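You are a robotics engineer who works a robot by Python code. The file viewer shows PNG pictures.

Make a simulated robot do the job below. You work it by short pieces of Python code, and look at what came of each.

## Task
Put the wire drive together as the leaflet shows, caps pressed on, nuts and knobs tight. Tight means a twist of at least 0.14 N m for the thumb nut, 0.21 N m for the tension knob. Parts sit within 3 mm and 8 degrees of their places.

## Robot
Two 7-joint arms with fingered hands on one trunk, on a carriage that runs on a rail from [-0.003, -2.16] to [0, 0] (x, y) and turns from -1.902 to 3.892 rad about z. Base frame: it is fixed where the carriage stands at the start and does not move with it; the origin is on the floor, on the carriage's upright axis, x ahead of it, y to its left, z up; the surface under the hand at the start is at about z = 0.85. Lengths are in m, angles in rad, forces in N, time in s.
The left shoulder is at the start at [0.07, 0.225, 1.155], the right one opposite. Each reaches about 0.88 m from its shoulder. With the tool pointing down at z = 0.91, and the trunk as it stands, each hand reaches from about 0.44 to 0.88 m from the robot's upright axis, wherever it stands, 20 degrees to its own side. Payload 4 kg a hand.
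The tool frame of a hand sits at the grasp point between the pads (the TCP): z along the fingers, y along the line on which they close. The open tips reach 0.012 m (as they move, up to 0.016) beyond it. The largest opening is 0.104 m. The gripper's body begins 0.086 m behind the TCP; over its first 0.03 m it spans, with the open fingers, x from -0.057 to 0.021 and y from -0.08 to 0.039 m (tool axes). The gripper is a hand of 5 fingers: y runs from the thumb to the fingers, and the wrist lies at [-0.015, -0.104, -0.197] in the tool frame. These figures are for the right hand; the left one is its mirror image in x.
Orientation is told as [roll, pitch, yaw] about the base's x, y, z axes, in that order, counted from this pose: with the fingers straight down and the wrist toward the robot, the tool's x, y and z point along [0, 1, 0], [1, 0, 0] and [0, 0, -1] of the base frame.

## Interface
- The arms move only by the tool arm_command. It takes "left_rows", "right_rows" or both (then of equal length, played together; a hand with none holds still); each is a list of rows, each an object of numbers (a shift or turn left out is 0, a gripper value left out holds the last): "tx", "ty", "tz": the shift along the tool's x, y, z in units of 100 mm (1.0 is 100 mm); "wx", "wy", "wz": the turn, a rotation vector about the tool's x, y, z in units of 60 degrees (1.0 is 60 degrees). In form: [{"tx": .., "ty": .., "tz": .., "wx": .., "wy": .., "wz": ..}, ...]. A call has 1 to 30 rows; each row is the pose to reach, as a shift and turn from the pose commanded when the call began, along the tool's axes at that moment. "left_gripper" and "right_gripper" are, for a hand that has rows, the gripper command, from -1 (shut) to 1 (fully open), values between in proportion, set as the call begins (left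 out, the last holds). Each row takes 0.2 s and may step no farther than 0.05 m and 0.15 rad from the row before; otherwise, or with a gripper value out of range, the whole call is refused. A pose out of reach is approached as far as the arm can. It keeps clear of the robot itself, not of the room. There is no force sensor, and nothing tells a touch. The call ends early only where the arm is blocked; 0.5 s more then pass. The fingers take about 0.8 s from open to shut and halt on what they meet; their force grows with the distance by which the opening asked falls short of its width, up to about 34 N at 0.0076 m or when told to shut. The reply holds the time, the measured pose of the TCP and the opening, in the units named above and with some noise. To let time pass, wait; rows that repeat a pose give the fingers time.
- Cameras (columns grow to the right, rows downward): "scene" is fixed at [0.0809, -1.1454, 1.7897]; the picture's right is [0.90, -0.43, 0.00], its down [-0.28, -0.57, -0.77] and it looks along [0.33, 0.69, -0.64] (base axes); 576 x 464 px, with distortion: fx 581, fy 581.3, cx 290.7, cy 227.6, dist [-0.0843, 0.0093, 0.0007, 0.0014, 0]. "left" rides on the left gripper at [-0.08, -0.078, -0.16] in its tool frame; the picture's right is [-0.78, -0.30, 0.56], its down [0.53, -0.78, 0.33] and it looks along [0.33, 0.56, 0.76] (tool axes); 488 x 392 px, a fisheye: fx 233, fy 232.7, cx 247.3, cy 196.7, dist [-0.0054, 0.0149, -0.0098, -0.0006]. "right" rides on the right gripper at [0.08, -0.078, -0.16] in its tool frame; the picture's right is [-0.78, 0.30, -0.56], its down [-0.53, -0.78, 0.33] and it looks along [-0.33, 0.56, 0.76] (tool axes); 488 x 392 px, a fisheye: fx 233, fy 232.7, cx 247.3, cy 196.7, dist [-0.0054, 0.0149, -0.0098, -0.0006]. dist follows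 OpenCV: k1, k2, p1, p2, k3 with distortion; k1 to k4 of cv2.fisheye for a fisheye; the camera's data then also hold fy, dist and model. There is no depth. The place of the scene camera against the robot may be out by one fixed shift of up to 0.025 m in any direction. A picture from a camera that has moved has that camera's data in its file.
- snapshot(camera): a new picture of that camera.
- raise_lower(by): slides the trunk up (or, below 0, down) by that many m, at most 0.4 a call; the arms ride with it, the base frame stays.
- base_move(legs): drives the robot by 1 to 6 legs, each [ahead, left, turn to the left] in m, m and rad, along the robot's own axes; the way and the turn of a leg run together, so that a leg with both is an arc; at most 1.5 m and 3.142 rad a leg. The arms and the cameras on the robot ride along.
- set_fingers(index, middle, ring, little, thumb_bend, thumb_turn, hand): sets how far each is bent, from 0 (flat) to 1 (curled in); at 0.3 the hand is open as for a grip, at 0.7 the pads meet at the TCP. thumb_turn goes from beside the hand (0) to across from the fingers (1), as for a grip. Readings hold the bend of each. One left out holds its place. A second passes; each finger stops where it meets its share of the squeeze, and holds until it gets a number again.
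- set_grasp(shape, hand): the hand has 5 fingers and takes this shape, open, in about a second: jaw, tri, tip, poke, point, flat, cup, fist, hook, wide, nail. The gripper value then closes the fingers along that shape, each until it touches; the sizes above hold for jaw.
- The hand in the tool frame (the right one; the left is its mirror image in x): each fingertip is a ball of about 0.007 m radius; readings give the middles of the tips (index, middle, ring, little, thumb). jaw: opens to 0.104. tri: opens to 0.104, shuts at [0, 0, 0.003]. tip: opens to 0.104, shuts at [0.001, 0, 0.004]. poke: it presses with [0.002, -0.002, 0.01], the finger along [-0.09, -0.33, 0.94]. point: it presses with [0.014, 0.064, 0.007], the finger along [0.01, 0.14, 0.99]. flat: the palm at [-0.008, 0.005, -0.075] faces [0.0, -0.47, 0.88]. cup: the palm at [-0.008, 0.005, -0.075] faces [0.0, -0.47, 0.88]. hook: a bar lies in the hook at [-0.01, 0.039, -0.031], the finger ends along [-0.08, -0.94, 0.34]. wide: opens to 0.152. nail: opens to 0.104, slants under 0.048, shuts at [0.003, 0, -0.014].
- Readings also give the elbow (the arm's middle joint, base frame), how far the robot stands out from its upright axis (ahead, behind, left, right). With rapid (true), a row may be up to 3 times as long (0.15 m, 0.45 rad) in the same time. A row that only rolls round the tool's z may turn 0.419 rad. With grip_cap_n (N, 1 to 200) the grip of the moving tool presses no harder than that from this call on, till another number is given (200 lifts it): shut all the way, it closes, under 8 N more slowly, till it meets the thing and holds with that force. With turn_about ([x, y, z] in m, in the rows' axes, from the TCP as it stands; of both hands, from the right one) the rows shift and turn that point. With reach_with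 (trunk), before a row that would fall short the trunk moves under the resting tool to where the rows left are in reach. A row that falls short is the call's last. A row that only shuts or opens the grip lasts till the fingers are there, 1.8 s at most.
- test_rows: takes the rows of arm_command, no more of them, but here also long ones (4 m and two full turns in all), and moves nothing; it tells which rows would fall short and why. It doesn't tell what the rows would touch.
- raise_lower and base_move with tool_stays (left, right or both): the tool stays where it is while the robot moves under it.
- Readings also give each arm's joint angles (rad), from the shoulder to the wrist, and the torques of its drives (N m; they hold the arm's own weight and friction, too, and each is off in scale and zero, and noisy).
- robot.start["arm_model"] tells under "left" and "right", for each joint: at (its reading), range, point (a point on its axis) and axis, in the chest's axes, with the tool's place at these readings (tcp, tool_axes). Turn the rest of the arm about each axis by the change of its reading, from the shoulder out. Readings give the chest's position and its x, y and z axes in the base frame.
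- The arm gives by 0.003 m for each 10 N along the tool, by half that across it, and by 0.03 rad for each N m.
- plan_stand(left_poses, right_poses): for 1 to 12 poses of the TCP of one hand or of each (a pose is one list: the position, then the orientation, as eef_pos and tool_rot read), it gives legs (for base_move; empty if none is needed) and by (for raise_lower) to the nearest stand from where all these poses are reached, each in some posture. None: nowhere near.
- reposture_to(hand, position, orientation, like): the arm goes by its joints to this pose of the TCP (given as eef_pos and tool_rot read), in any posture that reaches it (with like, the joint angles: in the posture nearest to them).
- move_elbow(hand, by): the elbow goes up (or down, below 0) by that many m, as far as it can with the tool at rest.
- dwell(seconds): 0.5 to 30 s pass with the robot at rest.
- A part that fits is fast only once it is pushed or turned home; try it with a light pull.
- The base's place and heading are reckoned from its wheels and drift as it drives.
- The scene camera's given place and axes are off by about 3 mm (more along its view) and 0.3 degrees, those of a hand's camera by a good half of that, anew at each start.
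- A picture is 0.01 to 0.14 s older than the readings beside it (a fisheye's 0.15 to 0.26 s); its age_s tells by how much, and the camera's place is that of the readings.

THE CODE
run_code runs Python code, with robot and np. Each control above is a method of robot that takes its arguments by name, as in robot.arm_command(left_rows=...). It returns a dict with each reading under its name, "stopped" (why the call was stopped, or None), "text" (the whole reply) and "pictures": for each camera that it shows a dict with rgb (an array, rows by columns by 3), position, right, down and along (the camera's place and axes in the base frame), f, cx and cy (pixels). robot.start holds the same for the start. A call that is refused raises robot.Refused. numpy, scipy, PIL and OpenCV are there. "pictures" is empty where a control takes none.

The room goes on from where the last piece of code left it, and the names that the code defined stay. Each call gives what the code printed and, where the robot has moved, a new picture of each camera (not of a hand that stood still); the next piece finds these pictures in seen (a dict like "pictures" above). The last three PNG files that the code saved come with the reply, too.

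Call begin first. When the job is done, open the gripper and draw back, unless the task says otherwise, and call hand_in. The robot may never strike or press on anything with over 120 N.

Request:
begin()

```text
The code runs in /workdir/runs/start0.
time: 0.0
left_eef_pos: [0.6187, 0.0122, 1.1807]
left_tool_rot: [-0.001, -0.001, 0.0]
left_gripper_width: 0.1034
left_shape: jaw
left_bend: [0.3, 0.3, 0.3, 0.3, 0.3, 0.97]
left_fingertips: [[-0.0064, 0.0579, 0.003], [0.0105, 0.0591, 0.0038], [0.0279, 0.0596, -0.0007], [0.0428, 0.0576, -0.0191], [-0.001, -0.0593, 0.0022]]
left_joint angles: [1.909, 0.278, -1.382, 1.381, -1.88, 1.613, -2.073]
left_joint torques: [17.27, 1.75, 6.72, -0.58, -0.57, -0.4, 0.12]
left_elbow: [0.3817, 0.2964, 1.2686]
right_eef_pos: [0.4418, -0.4418, 1.2205]
right_tool_rot: [-0.002, 0.001, 0.002]
right_gripper_width: 0.1036
right_shape: jaw
right_bend: [0.3, 0.3, 0.3, 0.3, 0.3, 0.97]
right_fingertips: [[0.0059, 0.0579, 0.0037], [-0.011, 0.0593, 0.004], [-0.0283, 0.0595, -0.0004], [-0.0425, 0.0581, -0.0185], [-0.0002, -0.0588, 0.0015]]
right_joint angles: [0.185, 1.892, 0.386, 1.801, 1.831, -1.415, 0.344]
right_joint torques: [6.51, 13.9, 6.72, -2.97, -0.36, 0.88, -0.02]
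right_elbow: [0.0664, -0.5466, 1.2726]
trunk travel left (down, up): [-0.65, 0.29]
robot x, y, heading: [0.0009, 0.0018, -0.004]
stands out: [0.695, 0.228, 0.371, 2.38]
chest position: [-0.0002, 0.0004, 1.1544]
chest axes: [[1.0, 0.0, 0.0], [0.0, 1.0, 0.0], [0.0, 0.0, 1.0]]
at 0 s; pictures: scene, right, left
```

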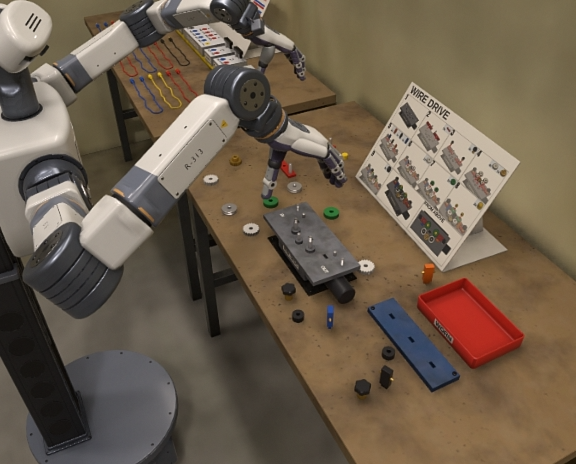

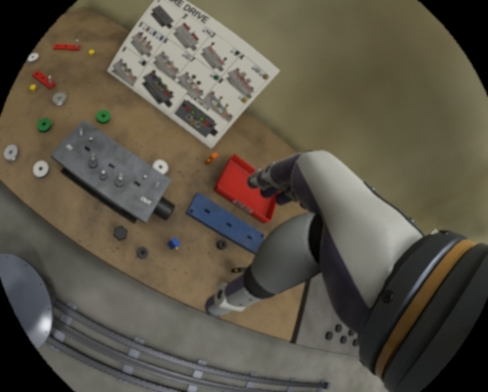

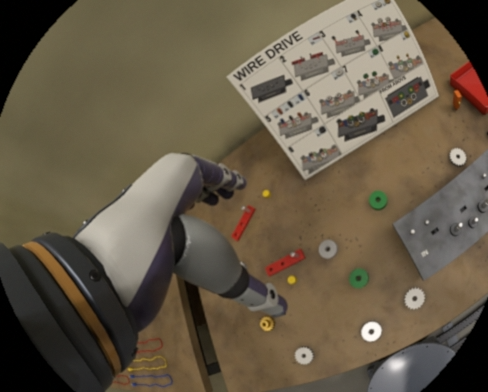

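```python
import cv2, json, time
from PIL import Image
S=robot.start
print(S.keys())
for k,v in S['pictures'].items():
    print(k,{a:(b if a!='rgb' else b.shape) for a,b in v.items()})
print(S['arm_model'])
def save(name,img,s=1):
    if s!=1: img=cv2.resize(img,None,fx=s,fy=s,interpolation=cv2.INTER_CUBIC)
    Image.fromarray(img).save(name)
save('a.png',S['pictures']['scene']['rgb'][70:420,180:540],3.5)
save('b.png',S['pictures']['left']['rgb'][0:200,220:460],5)
```

```text
dict_keys(['stopped', 'text', 'time', 'left_eef_pos', 'left_tool_rot', 'left_gripper_width', 'left_shape', 'left_bend', 'left_fingertips', 'left_joint angles', 'left_joint torques', 'left_elbow', 'right_eef_pos', 'right_tool_rot', 'right_gripper_width', 'right_shape', 'right_bend', 'right_fingertips', 'right_joint angles', 'right_joint torques', 'right_elbow', 'trunk travel left (down, up)', 'robot x, y, heading', 'stands out', 'chest position', 'chest axes', 'pictures', 'arm_model'])
scene {'position': array([ 0.0809, -1.1454,  1.7897]), 'right': array([ 0.9014, -0.4331,  0.    ]), 'down': array([-0.2762, -0.5749, -0.7702]), 'along': array([ 0.3335,  0.6942, -0.6378]), 'f': 581.0, 'cx': 290.7, 'cy': 227.6, 'fy': 581.3, 'dist': array([-0.0843,  0.0093,  0.0007,  0.0014,  0.    ]), 'model': 'radial', 'age_s': 0.055, 'rgb': (464, 576, 3)}
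right {'position': array([ 0.3644, -0.3611,  1.3826]), 'right': array([ 0.2975, -0.7754,  0.5569]), 'down': array([-0.7765, -0.5359, -0.3313]), 'along': array([ 0.5553, -0.3339, -0.7616]), 'f': 233.0, 'cx': 247.3, 'cy': 196.7, 'fy': 232.7, 'dist': array([-0.0054,  0.0149, -0.0098, -0.0006]), 'model': 'fisheye', 'age_s': 0.174, 'rgb': (392, 488, 3)}
left {'position': array([ 0.5417, -0.0667,  1.3398]), 'right': array([-0.2955, -0.7757, -0.5577]), 'down': array([-0.7773,  0.5346, -0.3316]), 'along': array([ 0.5553,  0.3355, -0.7609]), 'f': 233.0, 'cx': 247.3, 'cy': 196.7, 'fy': 232.7, 'dist': array([-0.0054,  0.0149, -0.0098, -0.0006]), 'model': 'fisheye', 'age_s': 0.236, 'rgb': (392, 488, 3)}
{'left': {'at': [1.90991, 0.27733, -1.38178, 1.38021, -1.87955, 1.61199, -2.0731], 'range': [[-1.15192, 2.96706], [-0.40143, 2.56563], [-2.56563, 2.56563], [0.03491, 2.51327], [-2.86234, 2.86234], [-2.00713, 2.00713], [-3.00197, 3.00197]], 'point': [[0.07, 0.155, 0.0], [0.07, 0.225, 0.0], [0.1625, 0.2529, 0.0326], [0.3822, 0.2992, 0.1141], [0.4361, 0.2184, 0.1524], [0.5143, 0.0279, 0.2225], [0.5474, 0.0279, 0.1786]], 'axis': [[0.0, -1.0, 0.0], [-0.3326, 0.0, 0.9431], [-0.907, -0.2737, -0.3199], [0.3752, -0.1806, -0.9092], [-0.3595, 0.8757, -0.3223], [0.7, 0.4815, 0.5275], [-0.6018, -0.0001, 0.7986]], 'slides': [False, False, False, False, False, False, False], 'tcp': [0.6187, 0.0129, 0.0253], 'tool_axes': [[-0.0001, 1.0, 0.0], [1.0, 0.0001, 0.0], [0.0, 0.0, -1.0]]}, 'right': {'at': [0.18518, 1.89124, 0.38519, 1.80188, 1.83033, -1.41564, 0.34331], 'range': [[-1.15192, 2.96706], [-0.40143, 2.56563], [-2.56563, 2.56563], [0.03491, 2.51327], [-2.86234, 2.86234], [-2.00713, 2.00713], [-3.00197, 3.00197]], 'point': [[0.07, -0.155, 0.0], [0.07, -0.225, 0.0], [0.064, -0.3218, 0.0316], [0.0671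, -0.5453, 0.1157], [0.1555, -0.5292, 0.1688], [0.3374, -0.4568, 0.2638], [0.3705, -0.4568, 0.2198]], 'axis': [[0.0, -1.0, 0.0], [-0.9829, 0.0, -0.1842], [-0.058, -0.9491, 0.3097], [-0.5313, 0.292, 0.7953], [0.836, 0.3326, 0.4364], [0.2689, -0.9416, 0.2026], [0.6018, 0.0001, -0.7987]], 'slides': [False, False, False, False, False, False, False], 'tcp': [0.4418, -0.4418, 0.0665], 'tool_axes': [[0.0, 1.0, 0.0], [1.0, 0.0, 0.0], [0.0, 0.0, -1.0]]}}
at 0 s; pictures: a.png, b.png
```

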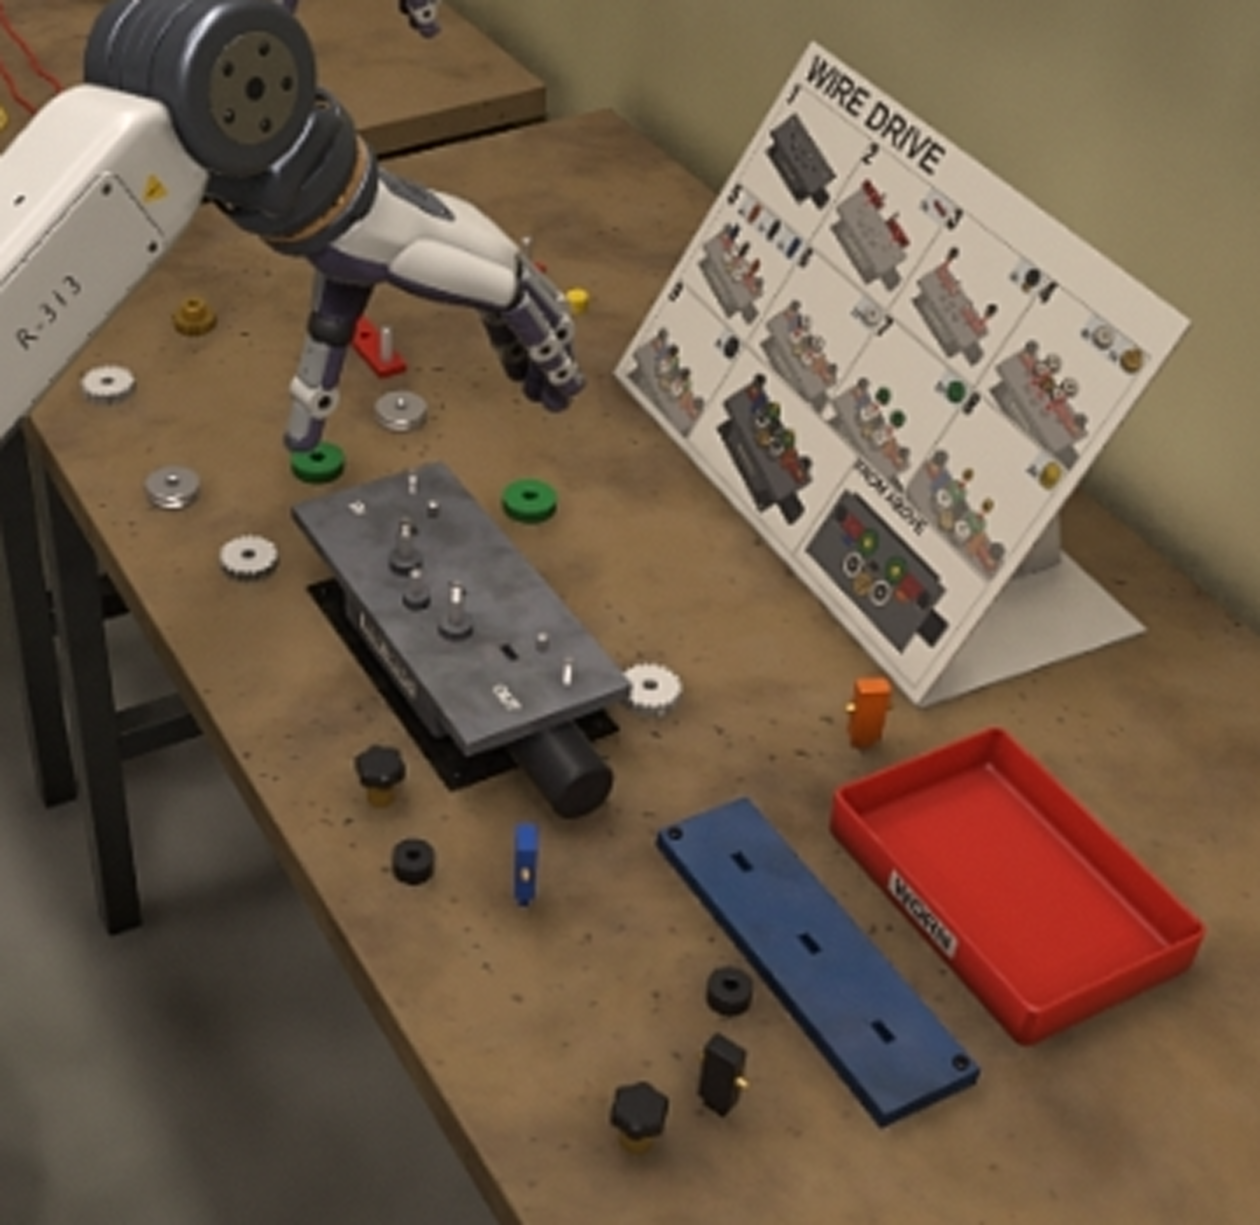

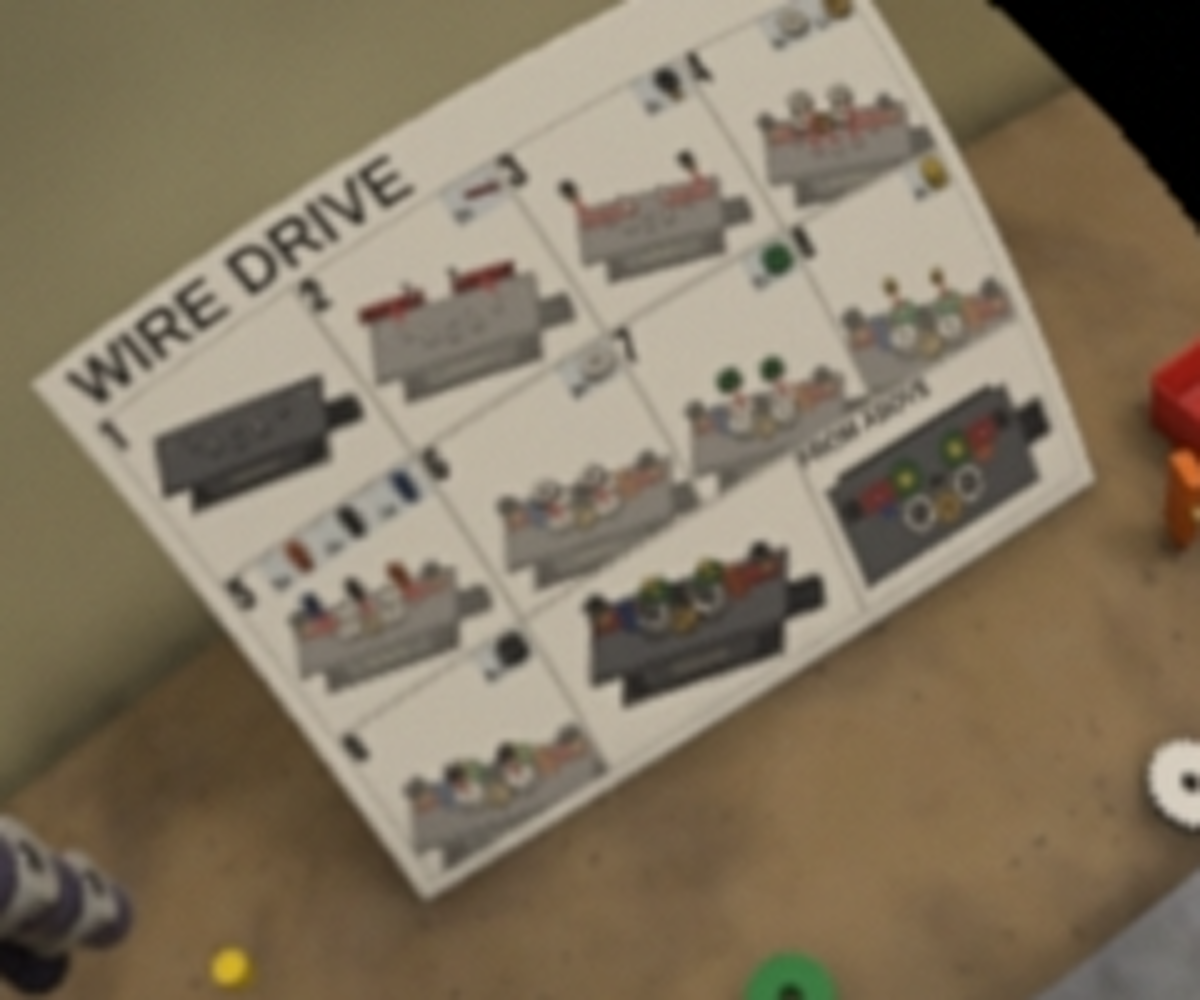

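```python
src = r'''
import numpy as np, cv2, time, pickle
from PIL import Image, ImageDraw
from scipy.spatial.transform import Rotation as Rot
from scipy.optimize import least_squares
np.set_printoptions(precision=4,suppress=True,linewidth=160)
R0=np.array([[0,1,0],[1,0,0],[0,0,-1.]]).T
def rpy2R(r): return Rot.from_euler('xyz',r).as_matrix()@R0
def R2rpy(R): return Rot.from_matrix(R@R0.T).as_euler('xyz')
def rv(v): return Rot.from_rotvec(np.array(v,float)).as_matrix()
def Rz(d): return rv([0,0,np.radians(d)])
def Ry(d): return rv([0,np.radians(d),0])
def Rx(d): return rv([np.radians(d),0,0])
def unit(v): v=np.array(v,float); return v/np.linalg.norm(v)
def camR(c):
    M=np.array([c['right'],c['down'],c['along']],float).T
    u,s,vt=np.linalg.svd(M); return u@vt
def proj(c,P):
    P=np.array(P,float); sh=P.shape[:-1]
    q=(P.reshape(-1,3)-np.array(c['position']))@camR(c); d=c['dist']
    if c['model']=='fisheye':
        r=np.hypot(q[:,0],q[:,1])+1e-12; th=np.arctan2(r,q[:,2])
        td=th*(1+d[0]*th**2+d[1]*th**4+d[2]*th**6+d[3]*th**8)
        x=q[:,0]/r*td; y=q[:,1]/r*td
    else:
        a=q[:,0]/q[:,2]; b=q[:,1]/q[:,2]; r2=a*a+b*b
        k=1+d[0]*r2+d[1]*r2**2+d[4]*r2**3
        x=a*k+2*d[2]*a*b+d[3]*(r2+2*a*a); y=b*k+d[2]*(r2+2*b*b)+2*d[3]*a*b
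    return np.stack([x*c['f']+c['cx'],y*c['fy']+c['cy']],-1).reshape(sh+(2,))
def ray(c,uv):
    uv=np.array(uv,float); sh=uv.shape[:-1]; uv=uv.reshape(-1,2); d=c['dist']
    x=(uv[:,0]-c['cx'])/c['f']; y=(uv[:,1]-c['cy'])/c['fy']
    if c['model']=='fisheye':
        td=np.hypot(x,y)+1e-12; th=td.copy()
        for _ in range(20): th=td/(1+d[0]*th**2+d[1]*th**4+d[2]*th**6+d[3]*th**8)
        q=np.stack([x/td*np.sin(th),y/td*np.sin(th),np.cos(th)],-1)
    else:
        a=x.copy();b=y.copy()
        for _ in range(20):
            r2=a*a+b*b;k=1+d[0]*r2+d[1]*r2**2+d[4]*r2**3
            a,b=(x-2*d[2]*a*b-d[3]*(r2+2*a*a))/k,(y-d[2]*(r2+2*b*b)-2*d[3]*a*b)/k
        q=np.stack([a,b,np.ones_like(a)],-1); q/=np.linalg.norm(q,axis=1)[:,None]
    return (q@camR(c).T).reshape(sh+(3,))
def onz(c,uv,z):
    r=ray(c,uv); p=np.array(c['position']); return p+r*((z-p[2])/r[...,2:3])
def tri(obs):
    A=np.zeros((3,3));b=np.zeros(3)
    for c,uv in obs:
        r=ray(c,uv);M=np.eye(3)-np.outer(r,r);A+=M;b+=M@np.array(c['position'])
    P=np.linalg.solve(A,b)
    return P,[np.round(proj(c,P)-np.array(uv),1).tolist() for c,uv in obs]
def save(name,img,s=1):
    if s!=1: img=cv2.resize(img,None,fx=s,fy=s,interpolation=cv2.INTER_CUBIC)
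    Image.fromarray(np.clip(img,0,255).astype(np.uint8)).save(name)
def samp(c,P,interp=cv2.INTER_CUBIC):
    uv=proj(c,P).astype(np.float32)
    return cv2.remap(c['rgb'],uv[...,0],uv[...,1],interp)
def plane(c,o,ex,ey,w,h,res):
    # image of a plane: centre o, right ex, down ey
    a=(np.arange(int(w/res))+.5)*res-w/2; b=(np.arange(int(h/res))+.5)*res-h/2
    P=np.array(o)+a[None,:,None]*np.array(ex,float)+b[:,None,None]*np.array(ey,float)
    return samp(c,P)
'''
open('lib0.py','w').write(src); exec(src)
sc=S['pictures']['scene']; L0=S['pictures']['left']; Rr0=S['pictures']['right']
def a2(u,v): return ((u+.5)/3.5-.5+180,(v+.5)/3.5-.5+70)
for n,uv in dict(brassnut=(194,318),wg1=(107,382),st1=(172,485),wg2=(248,553),g1=(317,462),g2=(529,498),st2=(400,410),wg3=(650,685),knob1=(380,795),bk1=(413,860),blue=(525,900),orange=(868,740),bk2=(730,990),black=(720,1105),knob2=(640,1140),leafBL=(617,372),leafBR=(920,700)).items():
    print(n,onz(sc,a2(*uv),0.855))
def b2(u,v): return ((u+.5)/5-.5+220,(v+.5)/5-.5)
print('BL',tri([(sc,a2(617,372)),(L0,b2(428,900)),(Rr0,(108,70))]))
print('BR',tri([(sc,a2(920,700)),(L0,b2(1095,483)),(Rr0,(211,147))]))
print('TL',tri([(sc,a2(812,42)),(L0,b2(33,383))]))
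print('TR',tri([(sc,a2(1188,320)),(Rr0,(279,70))]))
print('plate',tri([(sc,a2(293,510)),(L0,(424,278)),(Rr0,(52,157))]))
print('plate',tri([(sc,a2(435,463)),(L0,(394,224)),(Rr0,(85,122))]))
print('plate',tri([(sc,a2(468,745)),(Rr0,(146,220))]))
print('plate',tri([(sc,a2(630,683)),(Rr0,(170,180))]))
```

```text
brassnut [0.5561 0.2214 0.855 ]
wg1 [0.4587 0.1643 0.855 ]
st1 [0.4574 0.0146 0.855 ]
wg2 [ 0.4782 -0.0842  0.855 ]
g1 [ 0.5674 -0.0066  0.855 ]
g2 [ 0.6916 -0.1156  0.855 ]
st2 [0.6541 0.0271 0.855 ]
wg3 [ 0.6672 -0.3286  0.855 ]
knob1 [ 0.4611 -0.3413  0.855 ]
bk1 [ 0.4558 -0.3992  0.855 ]
blue [ 0.5022 -0.4569  0.855 ]
orange [ 0.7683 -0.4353  0.855 ]
bk2 [ 0.5759 -0.5677  0.855 ]
black [ 0.5281 -0.632   0.855 ]
knob2 [ 0.4772 -0.6321  0.855 ]
leafBL [ 0.8353 -0.0013  0.855 ]
leafBR [ 0.8221 -0.4196  0.855 ]
BL (array([ 0.8302, -0.0145,  0.8672]), [[1.1, -0.7], [0.5, 0.3], [-0.7, 0.4]])
BR (array([ 0.8147, -0.4249,  0.8634]), [[-0.6, -0.3], [-0.7, -0.5], [0.2, 0.8]])
TL (array([ 0.9697, -0.022 ,  1.1256]), [[-0.0, 0.1], [-0.1, -0.1]])
TR (array([ 0.9614, -0.43  ,  1.121 ]), [[-0.3, 0.9], [0.3, -0.6]])
plate (array([ 0.5068, -0.1217,  0.911 ]), [[2.9, 0.1], [0.5, 3.5], [-0.5, -0.1]])
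plate (array([ 0.6174, -0.1225,  0.9166]), [[3.1, 0.0], [1.5, 2.5], [-1.6, -0.6]])
plate (array([ 0.5093, -0.3737,  0.9099]), [[1.7, -0.7], [-1.2, 1.4]])
plate (array([ 0.62  , -0.3742,  0.9156]), [[0.4, -0.2], [-0.2, 0.3]])
at 0 s; pictures: none, as the robot has not moved
```

```python
src = r'''
LAST={}
CMD={}
def upd(r):
    LAST.clear(); LAST.update(r)
    if r.get('stopped'): print('STOPPED:',r['stopped'])
    return r
def meas(h,r=None):
    r=r or LAST
    return np.array(r[h+'_eef_pos'],float),rpy2R(r[h+'_tool_rot'])
def rowof(p0,Ra,p,R):
    t=Ra.T@(np.array(p)-p0)/0.1; w=Rot.from_matrix(Ra.T@R).as_rotvec()/np.radians(60)
    return dict(tx=float(t[0]),ty=float(t[1]),tz=float(t[2]),wx=float(w[0]),wy=float(w[1]),wz=float(w[2]))
def interp(p0,Ra,p,R,ds=0.03,da=0.12):
    w=Rot.from_matrix(Ra.T@R).as_rotvec(); p=np.array(p,float)
    n=int(max(1,np.ceil(np.linalg.norm(p-p0)/ds-1e-9),np.ceil(np.linalg.norm(w)/da-1e-9)))
    return [(p0+(p-p0)*i/n,Ra@rv(w*i/n)) for i in range(1,n+1)]
def play(h,poses,grip=None,**kw):
    i=0
    while i<len(poses):
        p0,Ra=CMD[h]; ch=[]
        for p,R in poses[i:i+30]:
            if ch and np.linalg.norm(Rot.from_matrix(Ra.T@R).as_rotvec())>2.6: break
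            ch.append((p,R))
        a={h+'_rows':[rowof(p0,Ra,p,R) for p,R in ch]}
        if grip is not None and i==0: a[h+'_gripper']=float(grip)
        r=upd(robot.arm_command(**a,**kw))
        i+=len(ch)
        if r.get('stopped'):
            CMD[h]=meas(h); return r
        CMD[h]=(np.array(ch[-1][0],float),ch[-1][1])
    return r
def move(h,p=None,R=None,ds=0.03,da=0.12,grip=None,**kw):
    p0,Ra=CMD[h]
    if p is None: p=p0
    if R is None: R=Ra
    return play(h,interp(p0,Ra,p,R,ds,da),grip,**kw)
def rel(h,d,**kw): return move(h,CMD[h][0]+np.array(d,float),**kw)
def test(h,*poses):
    p0,Ra=CMD[h]
    r=robot.test_rows(**{h+'_rows':[rowof(p0,Ra,p,R) for p,R in poses]})
    return r['text']
def show(h):
    p,R=meas(h); pc,Rc=CMD[h]
    print(h,'pos',p,'rpy',np.degrees(R2rpy(R)).round(1),'err mm',((p-pc)*1e3).round(1),'deg',np.degrees(Rot.from_matrix(R@Rc.T).as_rotvec()).round(2),'w',LAST[h+'_gripper_width'],'q',np.array(LAST[h+'_joint angles']).round(2))
def snap(cam):
    r=upd(robot.snapshot(camera=cam)); return r['pictures'][cam]
AM=robot.start['arm_model']
def fk(h,q,full=False):
    m=AM[h]; R=np.eye(3); t=np.zeros(3); pts=[]; axs=[]
    for i in range(7):
        a=np.array(m['axis'][i]); a=a/np.linalg.norm(a); p=np.array(m['point'][i])
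        pts.append(R@p+t); axs.append(R@a)
        Ri=rv(a*(q[i]-m['at'][i])); t=R@(p-Ri@p)+t; R=R@Ri
    P=R@np.array(m['tcp'])+t; RR=R@np.array(m['tool_axes']).T
    if full: return P,RR,np.array(pts),np.array(axs)
    return P,RR
def chest(): return np.array(LAST['chest position']),np.array(LAST['chest axes']).T
def ik(h,p,R,q0=None,ch=None,it=80):
    c,Rc=ch or chest(); p=Rc.T@(np.array(p)-c); R=Rc.T@R
    lo,hi=np.array(AM[h]['range']).T; lo=lo+.05; hi=hi-.05
    q=np.array(LAST[h+'_joint angles'] if q0 is None else q0,float)
    for _ in range(it):
        P,RR,pts,axs=fk(h,q,True)
        e=np.r_[p-P,0.2*Rot.from_matrix(R@RR.T).as_rotvec()]
        if np.linalg.norm(e)<1e-4: break
        J=np.r_[np.cross(axs,P-pts).T,0.2*axs.T]
        for k in range(3):
            dq=J.T@np.linalg.solve(J@J.T+1e-4*np.eye(6),e)
            bad=((q<=lo)&(dq<0))|((q>=hi)&(dq>0))
            if not bad.any(): break
            J=J.copy(); J[:,bad]=0
        s=np.abs(dq).max()
        if s>.3: dq*=.3/s
        q=np.clip(q+dq,lo,hi)
    return q,np.linalg.norm(e)
'''
open('lib1.py','w').write(src); exec(src)
ms=[]
for i in range(8):
    r=upd(robot.snapshot(camera='right'))
    c=r['pictures']['right']
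    p,R=meas('right')
    print(r['time'],r['left_eef_pos'],r['left_tool_rot'],r['right_eef_pos'],r['right_tool_rot'],R.T@(c['position']-p),(R.T@camR(c)).ravel())
    ms.append(np.r_[r['left_eef_pos'],r['left_tool_rot'],r['right_eef_pos'],r['right_tool_rot']])
ms=np.array(ms); print(ms.mean(0),ms.std(0))
print(r['text'])
```

```text
Traceback (most recent call last):
  File "code3", line 84, in <module>
    p,R=meas('right')
        ~~~~^^^^^^^^^
KeyError: 'right_eef_pos'
at 0 s; pictures: none, as the robot has not moved
```

```python
print({k:v for k,v in r.items() if k!='pictures'})
def upd(r):
    LAST.update(r)
    if r.get('stopped'): print('STOPPED:',r['stopped'])
    return r
LAST.update(S)
ms=[]
for i in range(8):
    r=upd(robot.dwell(seconds=0.5))
    c=snap('right')
    p,R=meas('right')
    print(r['time'],r['left_eef_pos'],r['left_tool_rot'],r['right_eef_pos'],r['right_tool_rot'],c['position'],R.T@(c['position']-p),(R.T@camR(c)).ravel())
    ms.append(np.r_[r['left_eef_pos'],r['left_tool_rot'],r['right_eef_pos'],r['right_tool_rot']])
ms=np.array(ms); print(ms.mean(0),ms.std(0))
print(r['text'])
```

```text
{'stopped': None, 'text': 'taken', 'taken': ''}
0.5 [0.6187, 0.0122, 1.1806] [-0.001, -0.001, 0.0] [0.4418, -0.4418, 1.2205] [-0.002, 0.001, 0.002] [ 0.3644 -0.3612  1.3826] [ 0.0804 -0.0774 -0.1622] [-0.7771 -0.5337 -0.3335  0.2955 -0.7774  0.5553 -0.5556  0.333   0.7618]
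1.0 [0.6187, 0.0122, 1.1806] [-0.001, -0.001, 0.0] [0.4418, -0.4418, 1.2205] [-0.002, 0.001, 0.002] [ 0.3643 -0.3612  1.3826] [ 0.0804 -0.0775 -0.1622] [-0.7771 -0.5337 -0.3335  0.2954 -0.7773  0.5555 -0.5557  0.3331  0.7617]
1.5 [0.6187, 0.0122, 1.1807] [-0.001, -0.001, 0.0] [0.4418, -0.4418, 1.2205] [-0.002, 0.001, 0.002] [ 0.3643 -0.3612  1.3826] [ 0.0804 -0.0775 -0.1622] [-0.7771 -0.5337 -0.3335  0.2954 -0.7773  0.5555 -0.5557  0.3331  0.7617]
2.0 [0.6187, 0.0122, 1.1807] [-0.001, -0.001, 0.0] [0.4418, -0.4418, 1.2205] [-0.002, 0.001, 0.002] [ 0.3643 -0.3612  1.3826] [ 0.0804 -0.0775 -0.1622] [-0.7771 -0.5337 -0.3335  0.2954 -0.7773  0.5555 -0.5557  0.3331  0.7617]
2.5 [0.6187, 0.0122, 1.1807] [-0.001, -0.001, 0.0] [0.4418, -0.4418, 1.2205] [-0.002, 0.001, 0.002] [ 0.3643 -0.3612  1.3826] [ 0.0804 -0.0775 -0.1622] [-0.7771 -0.5337 -0.3335  0.2954 -0.7773  0.5554 -0.5557  0.3331  0.7618]
3.1 [0.6187, 0.0122, 1.1807] [-0.001, -0.001, 0.0] [0.4418, -0.4418, 1.2205] [-0.002, 0.001, 0.002] [ 0.3643 -0.3612  1.3826] [ 0.0804 -0.0775 -0.1622] [-0.7771 -0.5337 -0.3335  0.2954 -0.7773  0.5555 -0.5557  0.3331  0.7617]
3.6 [0.6187, 0.0122, 1.1807] [-0.001, -0.001, 0.0] [0.4418, -0.4418, 1.2205] [-0.002, 0.001, 0.002] [ 0.3643 -0.3612  1.3826] [ 0.0804 -0.0775 -0.1622] [-0.7771 -0.5337 -0.3335  0.2954 -0.7773  0.5555 -0.5557  0.3331  0.7617]
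4.1 [0.6187, 0.0122, 1.1807] [-0.001, -0.001, 0.0] [0.4418, -0.4418, 1.2205] [-0.002, 0.001, 0.002] [ 0.3643 -0.3612  1.3826] [ 0.0804 -0.0775 -0.1622] [-0.7772 -0.5337 -0.3335  0.2954 -0.7773  0.5554 -0.5557  0.3331  0.7617]
[ 0.6187  0.0122  1.1807 -0.001  -0.001   0.      0.4418 -0.4418  1.2205 -0.002   0.001   0.002 ] [0. 0. 0. 0. 0. 0. 0. 0. 0. 0. 0. 0.]
time: 4.1
left_eef_pos: [0.6187, 0.0122, 1.1807]
left_tool_rot: [-0.001, -0.001, 0.0]
left_gripper_width: 0.1034
left_shape: jaw
left_bend: [0.3, 0.3, 0.3, 0.3, 0.3, 0.97]
left_fingertips: [[-0.0064, 0.0579, 0.003], [0.0105, 0.0591, 0.0038], [0.0279, 0.0596, -0.0007], [0.0428, 0.0576, -0.0191], [-0.001, -0.0593, 0.0022]]
left_joint angles: [1.909, 0.278, -1.382, 1.381, -1.88, 1.613, -2.073]
left_joint torques: [17.09, 1.65, 6.16, -0.81, -0.67, -0.38, 0.0]
left_elbow: [0.3817, 0.2964, 1.2686]
right_eef_pos: [0.4418, -0.4418, 1.2205]
right_tool_rot: [-0.002, 0.001, 0.002]
right_gripper_width: 0.1036
right_shape: jaw
right_bend: [0.3, 0.3, 0.3, 0.3, 0.3, 0.97]
right_fingertips: [[0.0059, 0.0579, 0.0037], [-0.011, 0.0593, 0.004], [-0.0283, 0.0595, -0.0004], [-0.0425, 0.0581, -0.0185], [-0.0002, -0.0588, 0.0015]]
right_joint angles: [0.185, 1.892, 0.386, 1.801, 1.831, -1.415, 0.344]
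right_joint torques: [6.01, 13.68, 6.8, -2.86, -0.36, 0.88, -0.01]
right_elbow: [0.0664, -0.5466, 1.2726]
trunk travel left (down, up): [-0.65, 0.29]
robot x, y, heading: [0.0009, 0.0018, -0.004]
stands out: [0.695, 0.228, 0.371, 2.38]
chest position: [-0.0002, 0.0004, 1.1544]
chest axes: [[1.0, 0.0, 0.0], [0.0, 1.0, 0.0], [0.0, 0.0, 1.0]]
at 4 s; pictures: scene
```

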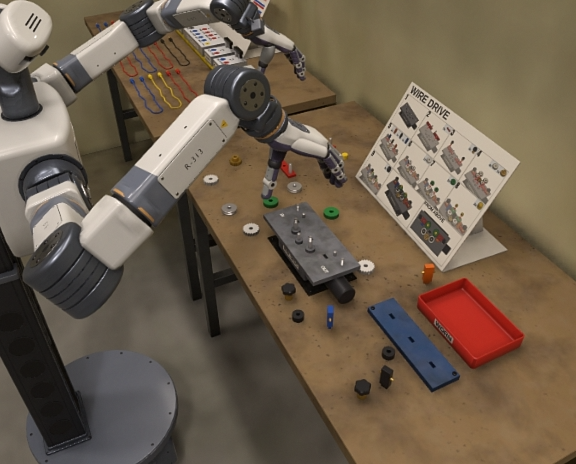

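```python
src=r'''
def upd(r):
    LAST.update(r)
    if r.get('stopped'): print('STOPPED:',r['stopped'])
    return r
PICS=[]
def snap(cam,n=1,tag=''):
    cs=[robot.snapshot(camera=cam)['pictures'][cam] for _ in range(n)]
    c=dict(cs[-1]); c['rgb']=np.mean([x['rgb'] for x in cs],0).round().astype(np.uint8) if n>1 else c['rgb']
    c['cam']=cam; c['tag']=tag; c['rd']={k:v for k,v in LAST.items() if k not in('pictures','text','arm_model')}
    c['cmd']={k:(v[0].copy(),v[1].copy()) for k,v in CMD.items()}
    c['id']=len(PICS); PICS.append(c); return c
def mir(h): return np.array([1,1,1.]) if h=='right' else np.array([-1,1,1.])
HS=np.array([[0.006,0.059,0.003,.009],[-0.028,0.06,0,.009],[-0.043,0.057,-0.019,.009],[0,-0.06,0.002,.009],[0.008,0.06,-0.04,.014],[-0.04,0.055,-0.05,.014],[0.005,0.02,-0.09,.02],[-0.04,0.02,-0.09,.02],[0,-0.05,-0.05,.016],[-0.015,-0.04,-0.115,.042],[-0.015,-0.07,-0.155,.048],[-0.015,-0.104,-0.197,.06],[0.08,-0.078,-0.16,.03]])
def hs(h,p,R): return p+(HS[:,:3]*mir(h))@R.T,HS[:,3]
CT={}
for h in('left','right'):
    c=robot.start['pictures'][h]; p,R=meas(h,robot.start)
    CT[h]=(R.T@(c['position']-p),R.T@camR(c),c)
def camat(h,p,R):
    t,M,c=CT[h]; c={k:v for k,v in c.items() if k!='rgb'}; W=R@M
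    c.update(position=p+R@t,right=W[:,0],down=W[:,1],along=W[:,2]); return c
'''
open('lib2.py','w').write(src); exec(src)
for h in('left','right'):
    CMD[h]=(np.array([0,0,1.1544])+np.array(AM[h]['tcp']),R0.copy())
LBL=np.array([0.8302,-0.0145,0.865]);LBR=np.array([0.8147,-0.4249,0.863]);LTL=np.array([0.9697,-0.022,1.1256]);LTR=np.array([0.9614,-0.43,1.121])
lex=unit(LBR+LTR-LBL-LTL); ley=LBL+LBR-LTL-LTR; ley=unit(ley-lex*(ley@lex)); ln=np.cross(ley,lex); lo_=(LBL+LBR+LTL+LTR)/4
print(lex,ley,ln,lo_)
def plan_view(h,T,n,dist,pix=(120,140),q0=None,zmin=0.97,marg=0.035,wn=1.0,wp=1.0):
    c0,Rc=chest(); lo,hi=np.array(AM[h]['range']).T
    q0=np.array(LAST[h+'_joint angles']) if q0 is None else q0
    if h=='left': pix=(2*247.3-pix[0],pix[1])
    def f(q):
        P,R,pts,_=fk(h,q,True); P=c0+Rc@P; R=Rc@R; pts=c0+pts@Rc.T
        c=camat(h,P,R); d=c['position']-T; D=np.linalg.norm(d)
        s,r=hs(h,P,R); s=np.r_[s,pts[3:6]]; r=np.r_[r,.06,.06,.06]
        return np.r_[(D-dist)*30,wn*(d/D-n)*2,wp*(proj(c,T)-pix)/60,np.minimum(0,(s-lo_)@ln-r-marg)*300,np.minimum(0,s[:,2]-r-zmin)*300,(q-q0)*.15]
    o=least_squares(f,np.clip(q0,lo+.16,hi-.16),bounds=(lo+.15,hi-.15))
    P,R=fk(h,o.x); P=c0+Rc@P; R=Rc@R; c=camat(h,P,R); d=c['position']-T
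    print(h,P,np.degrees(R2rpy(R)).round(),'D',np.linalg.norm(d).round(3),'ang',np.degrees(np.arccos(unit(d)@n)).round(),proj(c,T).round(),o.x.round(2))
    return P,R
for h in('right','left'):
  for a,b in[(0.14,-0.07),(0.05,-0.07),(0.05,0.02),(0.1,0.1),(-0.1,-0.07),(-0.1,0.02),(-0.1,0.1)]:
    plan_view(h,lo_+a*lex+b*ley,ln,0.13,pix=(100,150))
```

```text
[-0.0291 -0.9995 -0.0081] [-0.4831  0.0211 -0.8753] [-0.8751  0.0215  0.4835] [ 0.894  -0.2228  0.9937]
right [ 0.7364 -0.4833  1.0154] [ 16. -13. -55.] D 0.255 ang 3.0 [ 48. 103.] [-1.    2.42  0.56  1.25  1.19 -0.79  1.8 ]
right [ 0.7523 -0.4428  1.0449] [  8. -24. -41.] D 0.272 ang 9.0 [44. 98.] [-1.    2.42  0.65  1.35  0.9  -0.82  1.78]
right [ 0.746  -0.4558  1.0313] [-13. -33. -21.] D 0.265 ang 7.0 [ 46. 100.] [-1.    2.42  0.55  1.44  0.56 -0.83  1.76]
right [ 0.7457 -0.4836  1.0311] [-41. -35.   6.] D 0.257 ang 4.0 [ 48. 102.] [-1.    2.42  0.41  1.47  0.18 -0.83  1.73]
right [ 0.7539 -0.3607  1.0728] [  3. -31. -26.] D 0.324 ang 21.0 [32. 87.] [-1.    2.42  0.77  1.51  0.69 -0.88  1.75]
right [ 0.7417 -0.3625  1.0458] [-11. -34. -12.] D 0.318 ang 20.0 [33. 88.] [-1.    2.42  0.68  1.59  0.5  -0.88  1.73]
right [ 0.7289 -0.3604  1.0238] [-24. -34.   1.] D 0.321 ang 21.0 [33. 87.] [-1.    2.42  0.6   1.67  0.32 -0.88  1.72]
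left [ 0.8226 -0.1171  1.0115] [-20. -31.  19.] D 0.308 ang 36.0 [454.  98.] [ 1.53 -0.25 -1.68  0.58 -2.71  0.89 -1.43]
left [ 0.8429 -0.0675  1.0328] [-13. -38.  21.] D 0.257 ang 26.0 [448. 108.] [ 1.58 -0.25 -1.83  0.53 -2.71  0.95 -1.41]
left [ 0.8378 -0.0707  1.0213] [ 13. -43.  -3.] D 0.242 ang 23.0 [447. 112.] [ 1.6  -0.25 -2.02  0.6  -2.71  0.91 -1.57]
left [ 0.8266 -0.1041  1.0156] [ 33. -37. -29.] D 0.273 ang 30.0 [450.  92.] [ 1.62 -0.25 -2.03  0.65 -2.71  0.78 -1.87]
left [0.8876 0.0347 1.0837] [ 13. -55.   8.] D 0.189 ang 16.0 [436. 132.] [ 1.62 -0.25 -2.22  0.37 -2.71  0.9  -1.43]
left [0.8525 0.0273 1.0276] [ 28. -52.   0.] D 0.172 ang 11.0 [438. 134.] [ 1.59 -0.25 -2.29  0.54 -2.71  1.11 -1.46]
left [0.8327 0.0106 1.0174] [ 51. -39. -18.] D 0.178 ang 4.0 [452. 134.] [ 1.6  -0.25 -2.21  0.61 -2.71  1.12 -1.86]
at 4 s; pictures: none, as the robot has not moved
```

```python
before={h:meas(h) for h in CMD}; ch0=chest()
r=upd(robot.base_move(legs=[[0,-0.23,0]]))
print(r['text'])
```

```text
time: 6.3
left_eef_pos: [0.6189, -0.2194, 1.1802]
left_tool_rot: [-0.001, -0.001, 0.0]
left_gripper_width: 0.1034
left_shape: jaw
left_bend: [0.3, 0.3, 0.3, 0.3, 0.3, 0.97]
left_fingertips: [[-0.0064, 0.0579, 0.003], [0.0105, 0.0591, 0.0038], [0.0279, 0.0596, -0.0007], [0.0428, 0.0576, -0.0191], [-0.001, -0.0593, 0.0022]]
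left_joint angles: [1.909, 0.278, -1.382, 1.381, -1.88, 1.613, -2.073]
left_joint torques: [17.29, 1.56, 6.58, -0.89, -0.66, -0.33, 0.0]
left_elbow: [0.3828, 0.069, 1.268]
right_eef_pos: [0.4423, -0.675, 1.2215]
right_tool_rot: [-0.002, 0.001, 0.002]
right_gripper_width: 0.1036
right_shape: jaw
right_bend: [0.3, 0.3, 0.3, 0.3, 0.3, 0.97]
right_fingertips: [[0.0059, 0.0579, 0.0037], [-0.011, 0.0593, 0.004], [-0.0283, 0.0595, -0.0004], [-0.0425, 0.0581, -0.0185], [-0.0002, -0.0588, 0.0015]]
right_joint angles: [0.185, 1.892, 0.386, 1.801, 1.831, -1.415, 0.344]
right_joint torques: [6.29, 13.84, 6.58, -2.62, -0.35, 0.87, 0.02]
right_elbow: [0.0658, -0.7772, 1.2712]
trunk travel left (down, up): [-0.65, 0.29]
robot x, y, heading: [0.0018, -0.2363, -0.006]
stands out: [0.695, 0.228, 0.451, 2.149]
chest position: [0.0008, -0.2319, 1.1548]
chest axes: [[1.0, -0.0002, 0.0], [0.0002, 1.0, 0.001], [0.0, -0.001, 1.0]]
at 6 s; pictures: scene, right, left
```

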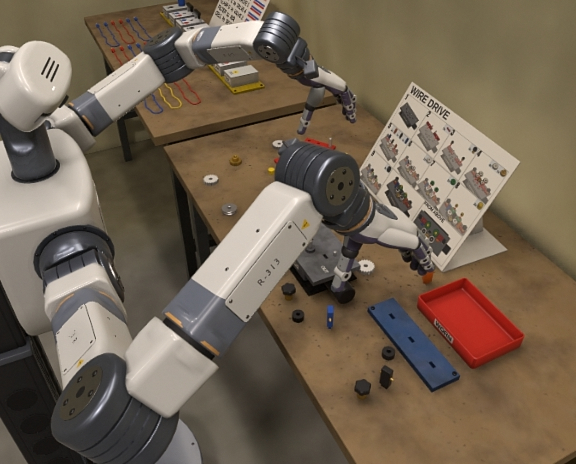

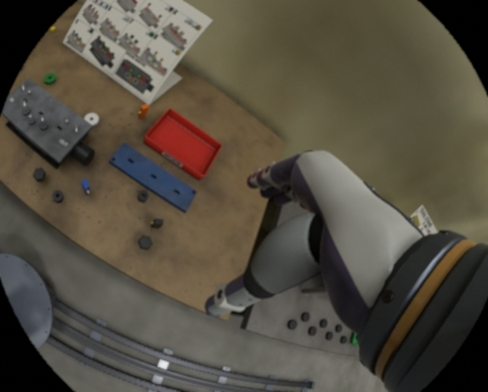

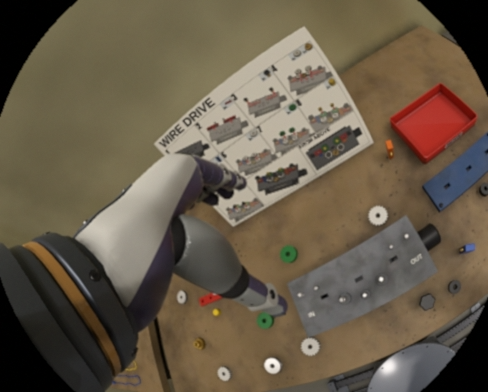

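```python
for h in CMD:
    CMD[h]=(np.array([0.0008,-0.2319,1.1546])+np.array(AM[h]['tcp']),R0.copy()); show(h)
V={}
for a in (-0.1,0.0,0.12):
  for b in (-0.06,0.02,0.1):
    V[a,b]=plan_view('left',lo_+a*lex+b*ley,ln,0.13,pix=(110,150))
    print('   ',test('left',V[a,b]))
```

```text
left pos [ 0.6189 -0.2194  1.1802] rpy [-0.1 -0.1  0. ] err mm [-0.6 -0.4  0.3] deg [-0.06 -0.06 -0.  ] w 0.1034 q [ 1.91  0.28 -1.38  1.38 -1.88  1.61 -2.07]
right pos [ 0.4423 -0.675   1.2215] rpy [-0.1  0.1  0.1] err mm [-0.3 -1.3  0.4] deg [-0.11  0.06  0.11] w 0.1036 q [ 0.18  1.89  0.39  1.8   1.83 -1.42  0.34]
left [ 0.8568 -0.0016  1.0384] [  3. -40.  46.] D 0.141 ang 23.0 [417. 142.] [ 1.59 -0.03 -1.95  0.4  -2.58  1.23 -1.57]
    every row is in reach
left fingertips at the last pose, as now bent (base frame): [[0.893, 0.028, 1.073], [0.881, 0.04, 1.074], [0.868, 0.05, 1.078], [0.847, 0.049, 1.092], [0.825, -0.033, 0.999]]
left [0.8493 0.0039 1.0267] [ 37. -51.   7.] D 0.141 ang 23.0 [417. 141.] [ 1.69  0.09 -2.39  0.84 -2.71  1.24 -1.44]
    every row is in reach
left fingertips at the last pose, as now bent (base frame): [[0.89, 0.006, 1.068], [0.881, 0.019, 1.075], [0.87, 0.029, 1.084], [0.85, 0.027, 1.097], [0.813, 0.001, 0.98]]
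left [ 0.8126 -0.0034  1.0071] [ 53. -27.   2.] D 0.158 ang 26.0 [432. 122.] [ 1.63  0.11 -2.07  0.83 -2.65  1.35 -2.09]
    every row is in reach
left fingertips at the last pose, as now bent (base frame): [[0.867, -0.002, 1.028], [0.861, 0.008, 1.04], [0.855, 0.015, 1.055], [0.842, 0.008, 1.074], [0.76, -0.004, 0.98]]
left [ 0.9011 -0.1059  1.1195] [ 56. -53. -18.] D 0.144 ang 22.0 [417. 143.] [ 1.57 -0.24 -2.42  0.18 -2.71  0.87 -1.73]
    every row is in reach
left fingertips at the last pose, as now bent (base frame): [[0.938, -0.119, 1.162], [0.932, -0.106, 1.171], [0.922, -0.096, 1.182], [0.901, -0.097, 1.193], [0.868, -0.094, 1.072]]
left [ 0.8476 -0.0962  1.0271] [ 38. -52.   5.] D 0.141 ang 23.0 [417. 142.] [ 1.6  -0.13 -2.29  0.61 -2.71  1.27 -1.55]
    every row is in reach
left fingertips at the last pose, as now bent (base frame): [[0.888, -0.095, 1.069], [0.879, -0.082, 1.076], [0.868, -0.072, 1.085], [0.848, -0.074, 1.098], [0.812, -0.098, 0.98]]
left [ 0.8102 -0.1031  1.0071] [ 53. -27.   2.] D 0.159 ang 26.0 [433. 122.] [ 1.57 -0.18 -2.08  0.52 -2.59  1.35 -2.16]
    every row is in reach
left fingertips at the last pose, as now bent (base frame): [[0.864, -0.102, 1.028], [0.859, -0.092, 1.04], [0.852, -0.085, 1.055], [0.839, -0.092, 1.074], [0.757, -0.103, 0.98]]
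left [ 0.8846 -0.1965  1.0883] [ 26. -56.  -2.] D 0.178 ang 16.0 [429. 134.] [ 1.63 -0.25 -2.3   0.42 -2.71  0.93 -1.47]
    every row is in reach
left fingertips at the last pose, as now bent (base frame): [[0.921, -0.202, 1.134], [0.916, -0.186, 1.138], [0.908, -0.172, 1.145], [0.887, -0.166, 1.156], [0.852, -0.194, 1.039]]
left [ 0.8468 -0.2008  1.0277] [ 32. -53.  -2.] D 0.166 ang 13.0 [430. 135.] [ 1.6  -0.25 -2.31  0.57 -2.71  1.16 -1.48]
    every row is in reach
left fingertips at the last pose, as now bent (base frame): [[0.886, -0.205, 1.071], [0.88, -0.19, 1.076], [0.871, -0.178, 1.085], [0.851, -0.175, 1.097], [0.812, -0.199, 0.98]]
left [ 0.8217 -0.214   1.0148] [ 51. -36. -15.] D 0.175 ang 9.0 [446. 131.] [ 1.59 -0.25 -2.13  0.61 -2.71  1.2  -1.96]
    every row is in reach
left fingertips at the last pose, as now bent (base frame): [[0.87, -0.228, 1.044], [0.867, -0.215, 1.054], [0.86, -0.206, 1.068], [0.843, -0.207, 1.085], [0.776, -0.2, 0.98]]
at 6 s; pictures: scene
```

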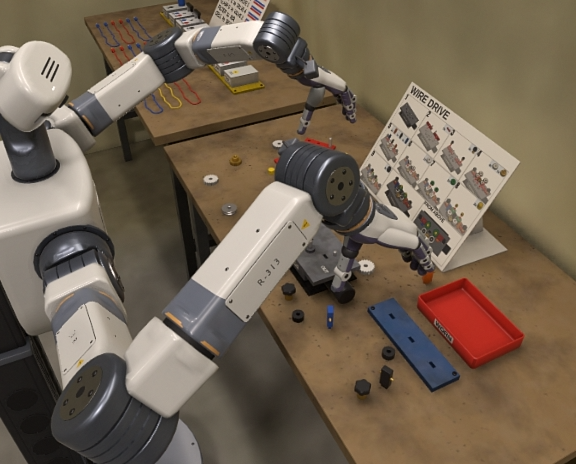

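```python
def clear(h,poses):
    m1=m2=9
    for p,R in poses:
        s,r=hs(h,p,R); a=(s-lo_)@lex; b=(s-lo_)@ley
        d=np.sqrt(np.maximum(0,np.abs(a)-.21)**2+np.maximum(0,np.abs(b)-.152)**2+((s-lo_)@ln)**2)-r
        m1=min(m1,d.min()); m2=min(m2,(s[:,2]-r).min())
    return round(m1,3),round(m2,3)
def golook(h,P,R,n=6):
    path=interp(*CMD[h],P,R,0.03,0.1); cl=clear(h,path); print('clear',cl)
    assert cl[0]>0.02 and cl[1]>0.95
    play(h,path); upd(robot.dwell(seconds=0.5)); show(h)
    return snap(h,n)
c=golook('left',*V[0.0,0.02])
save('a.png',plane(c,lo_,lex,ley,0.44,0.32,0.0003))
```

```text
clear (np.float64(0.035), np.float64(0.97))
left pos [ 0.847  -0.0955  1.0276] rpy [ 38.2 -51.9   5.6] err mm [-0.6  0.7  0.5] deg [-0.08 -0.17  0.23] w 0.1036 q [ 1.55 -0.1  -2.12  0.6  -2.88  1.29 -1.61]
at 10 s; pictures: scene, left, a.png
```

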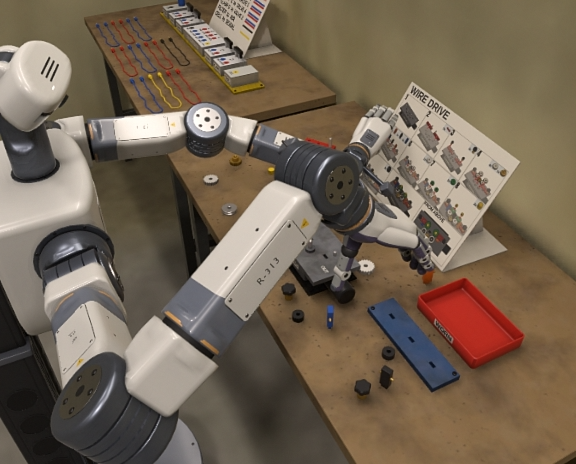

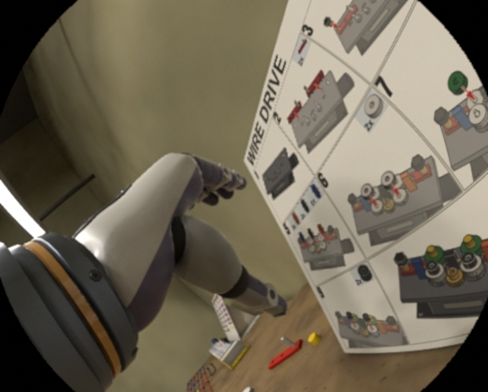

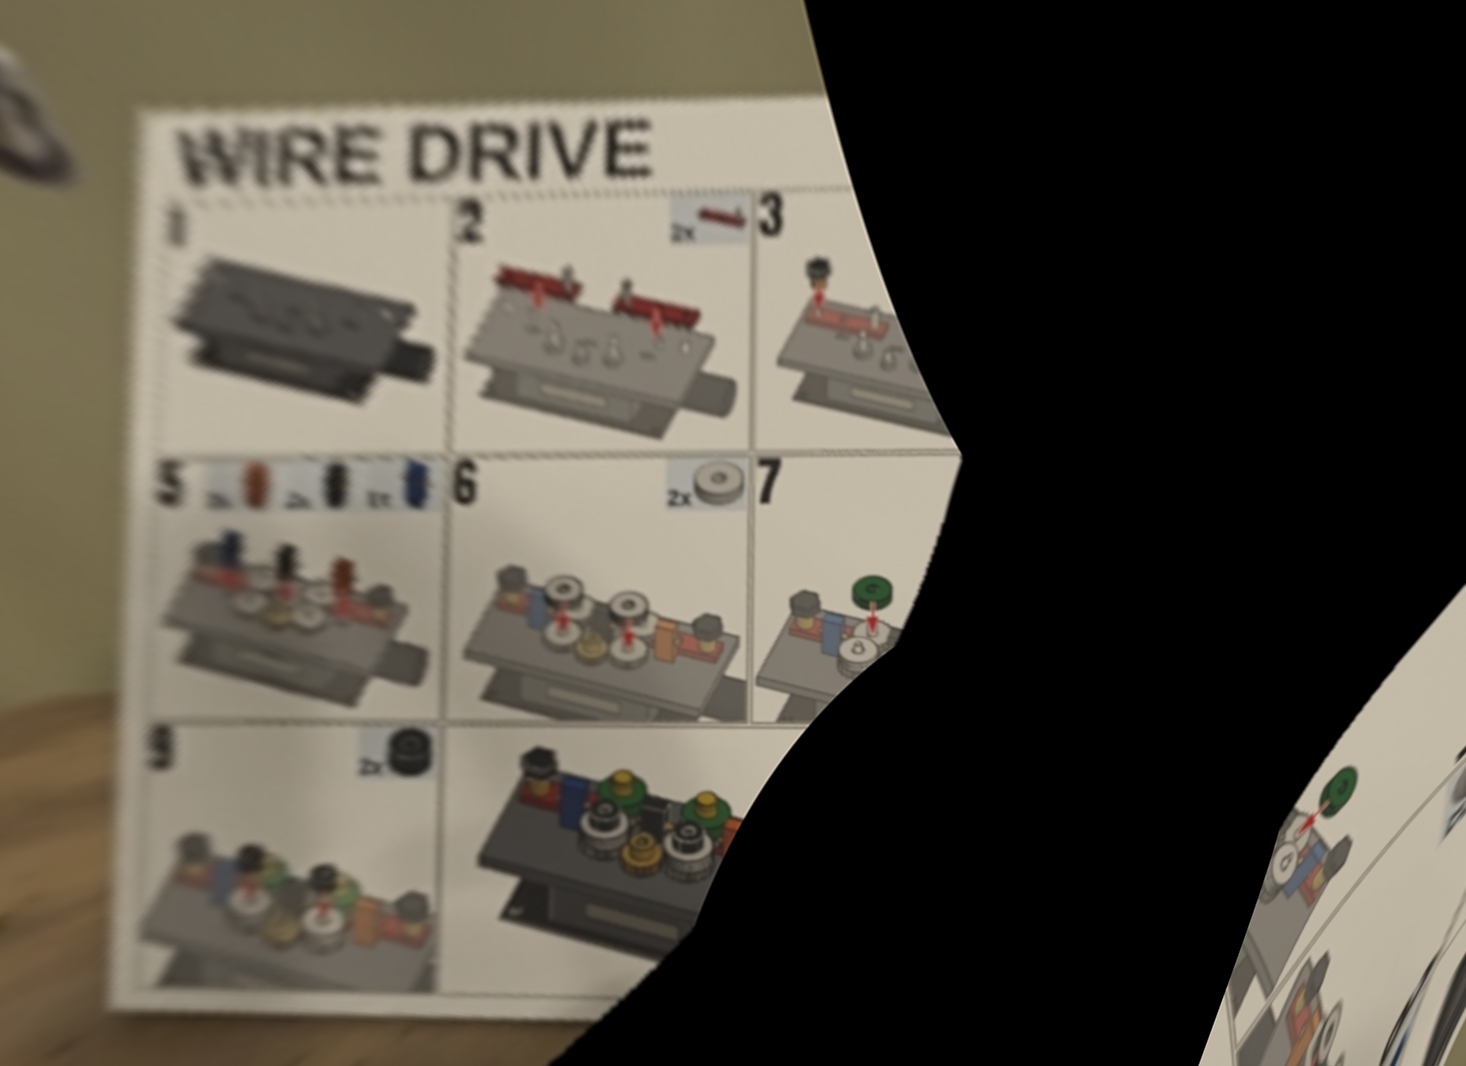

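```python
c1=golook('left',*V[0.12,-0.06])
save('a.png',plane(c1,lo_+0.1*lex-0.04*ley,lex,ley,0.23,0.18,0.0002))
c2=golook('left',*V[0.12,0.1])
save('b.png',plane(c2,lo_+0.06*lex+0.09*ley,lex,ley,0.32,0.13,0.0002))
```

```text
clear (np.float64(0.035), np.float64(0.982))
left pos [ 0.883  -0.1981  1.0882] rpy [ 25.9 -55.8  -2.1] err mm [-1.6 -1.6 -0.1] deg [ 0.08  0.   -0.04] w 0.1036 q [ 1.6  -0.23 -2.11  0.42 -2.88  0.95 -1.52]
clear (np.float64(0.035), np.float64(0.97))
left pos [ 0.8216 -0.2124  1.0151] rpy [ 51.2 -35.6 -14.5] err mm [-0.1  1.6  0.3] deg [-0.17 -0.02 -0.03] w 0.1036 q [ 1.53 -0.23 -1.97  0.61 -2.87  1.22 -2.02]
at 14 s; pictures: scene, left, a.png, b.png
```

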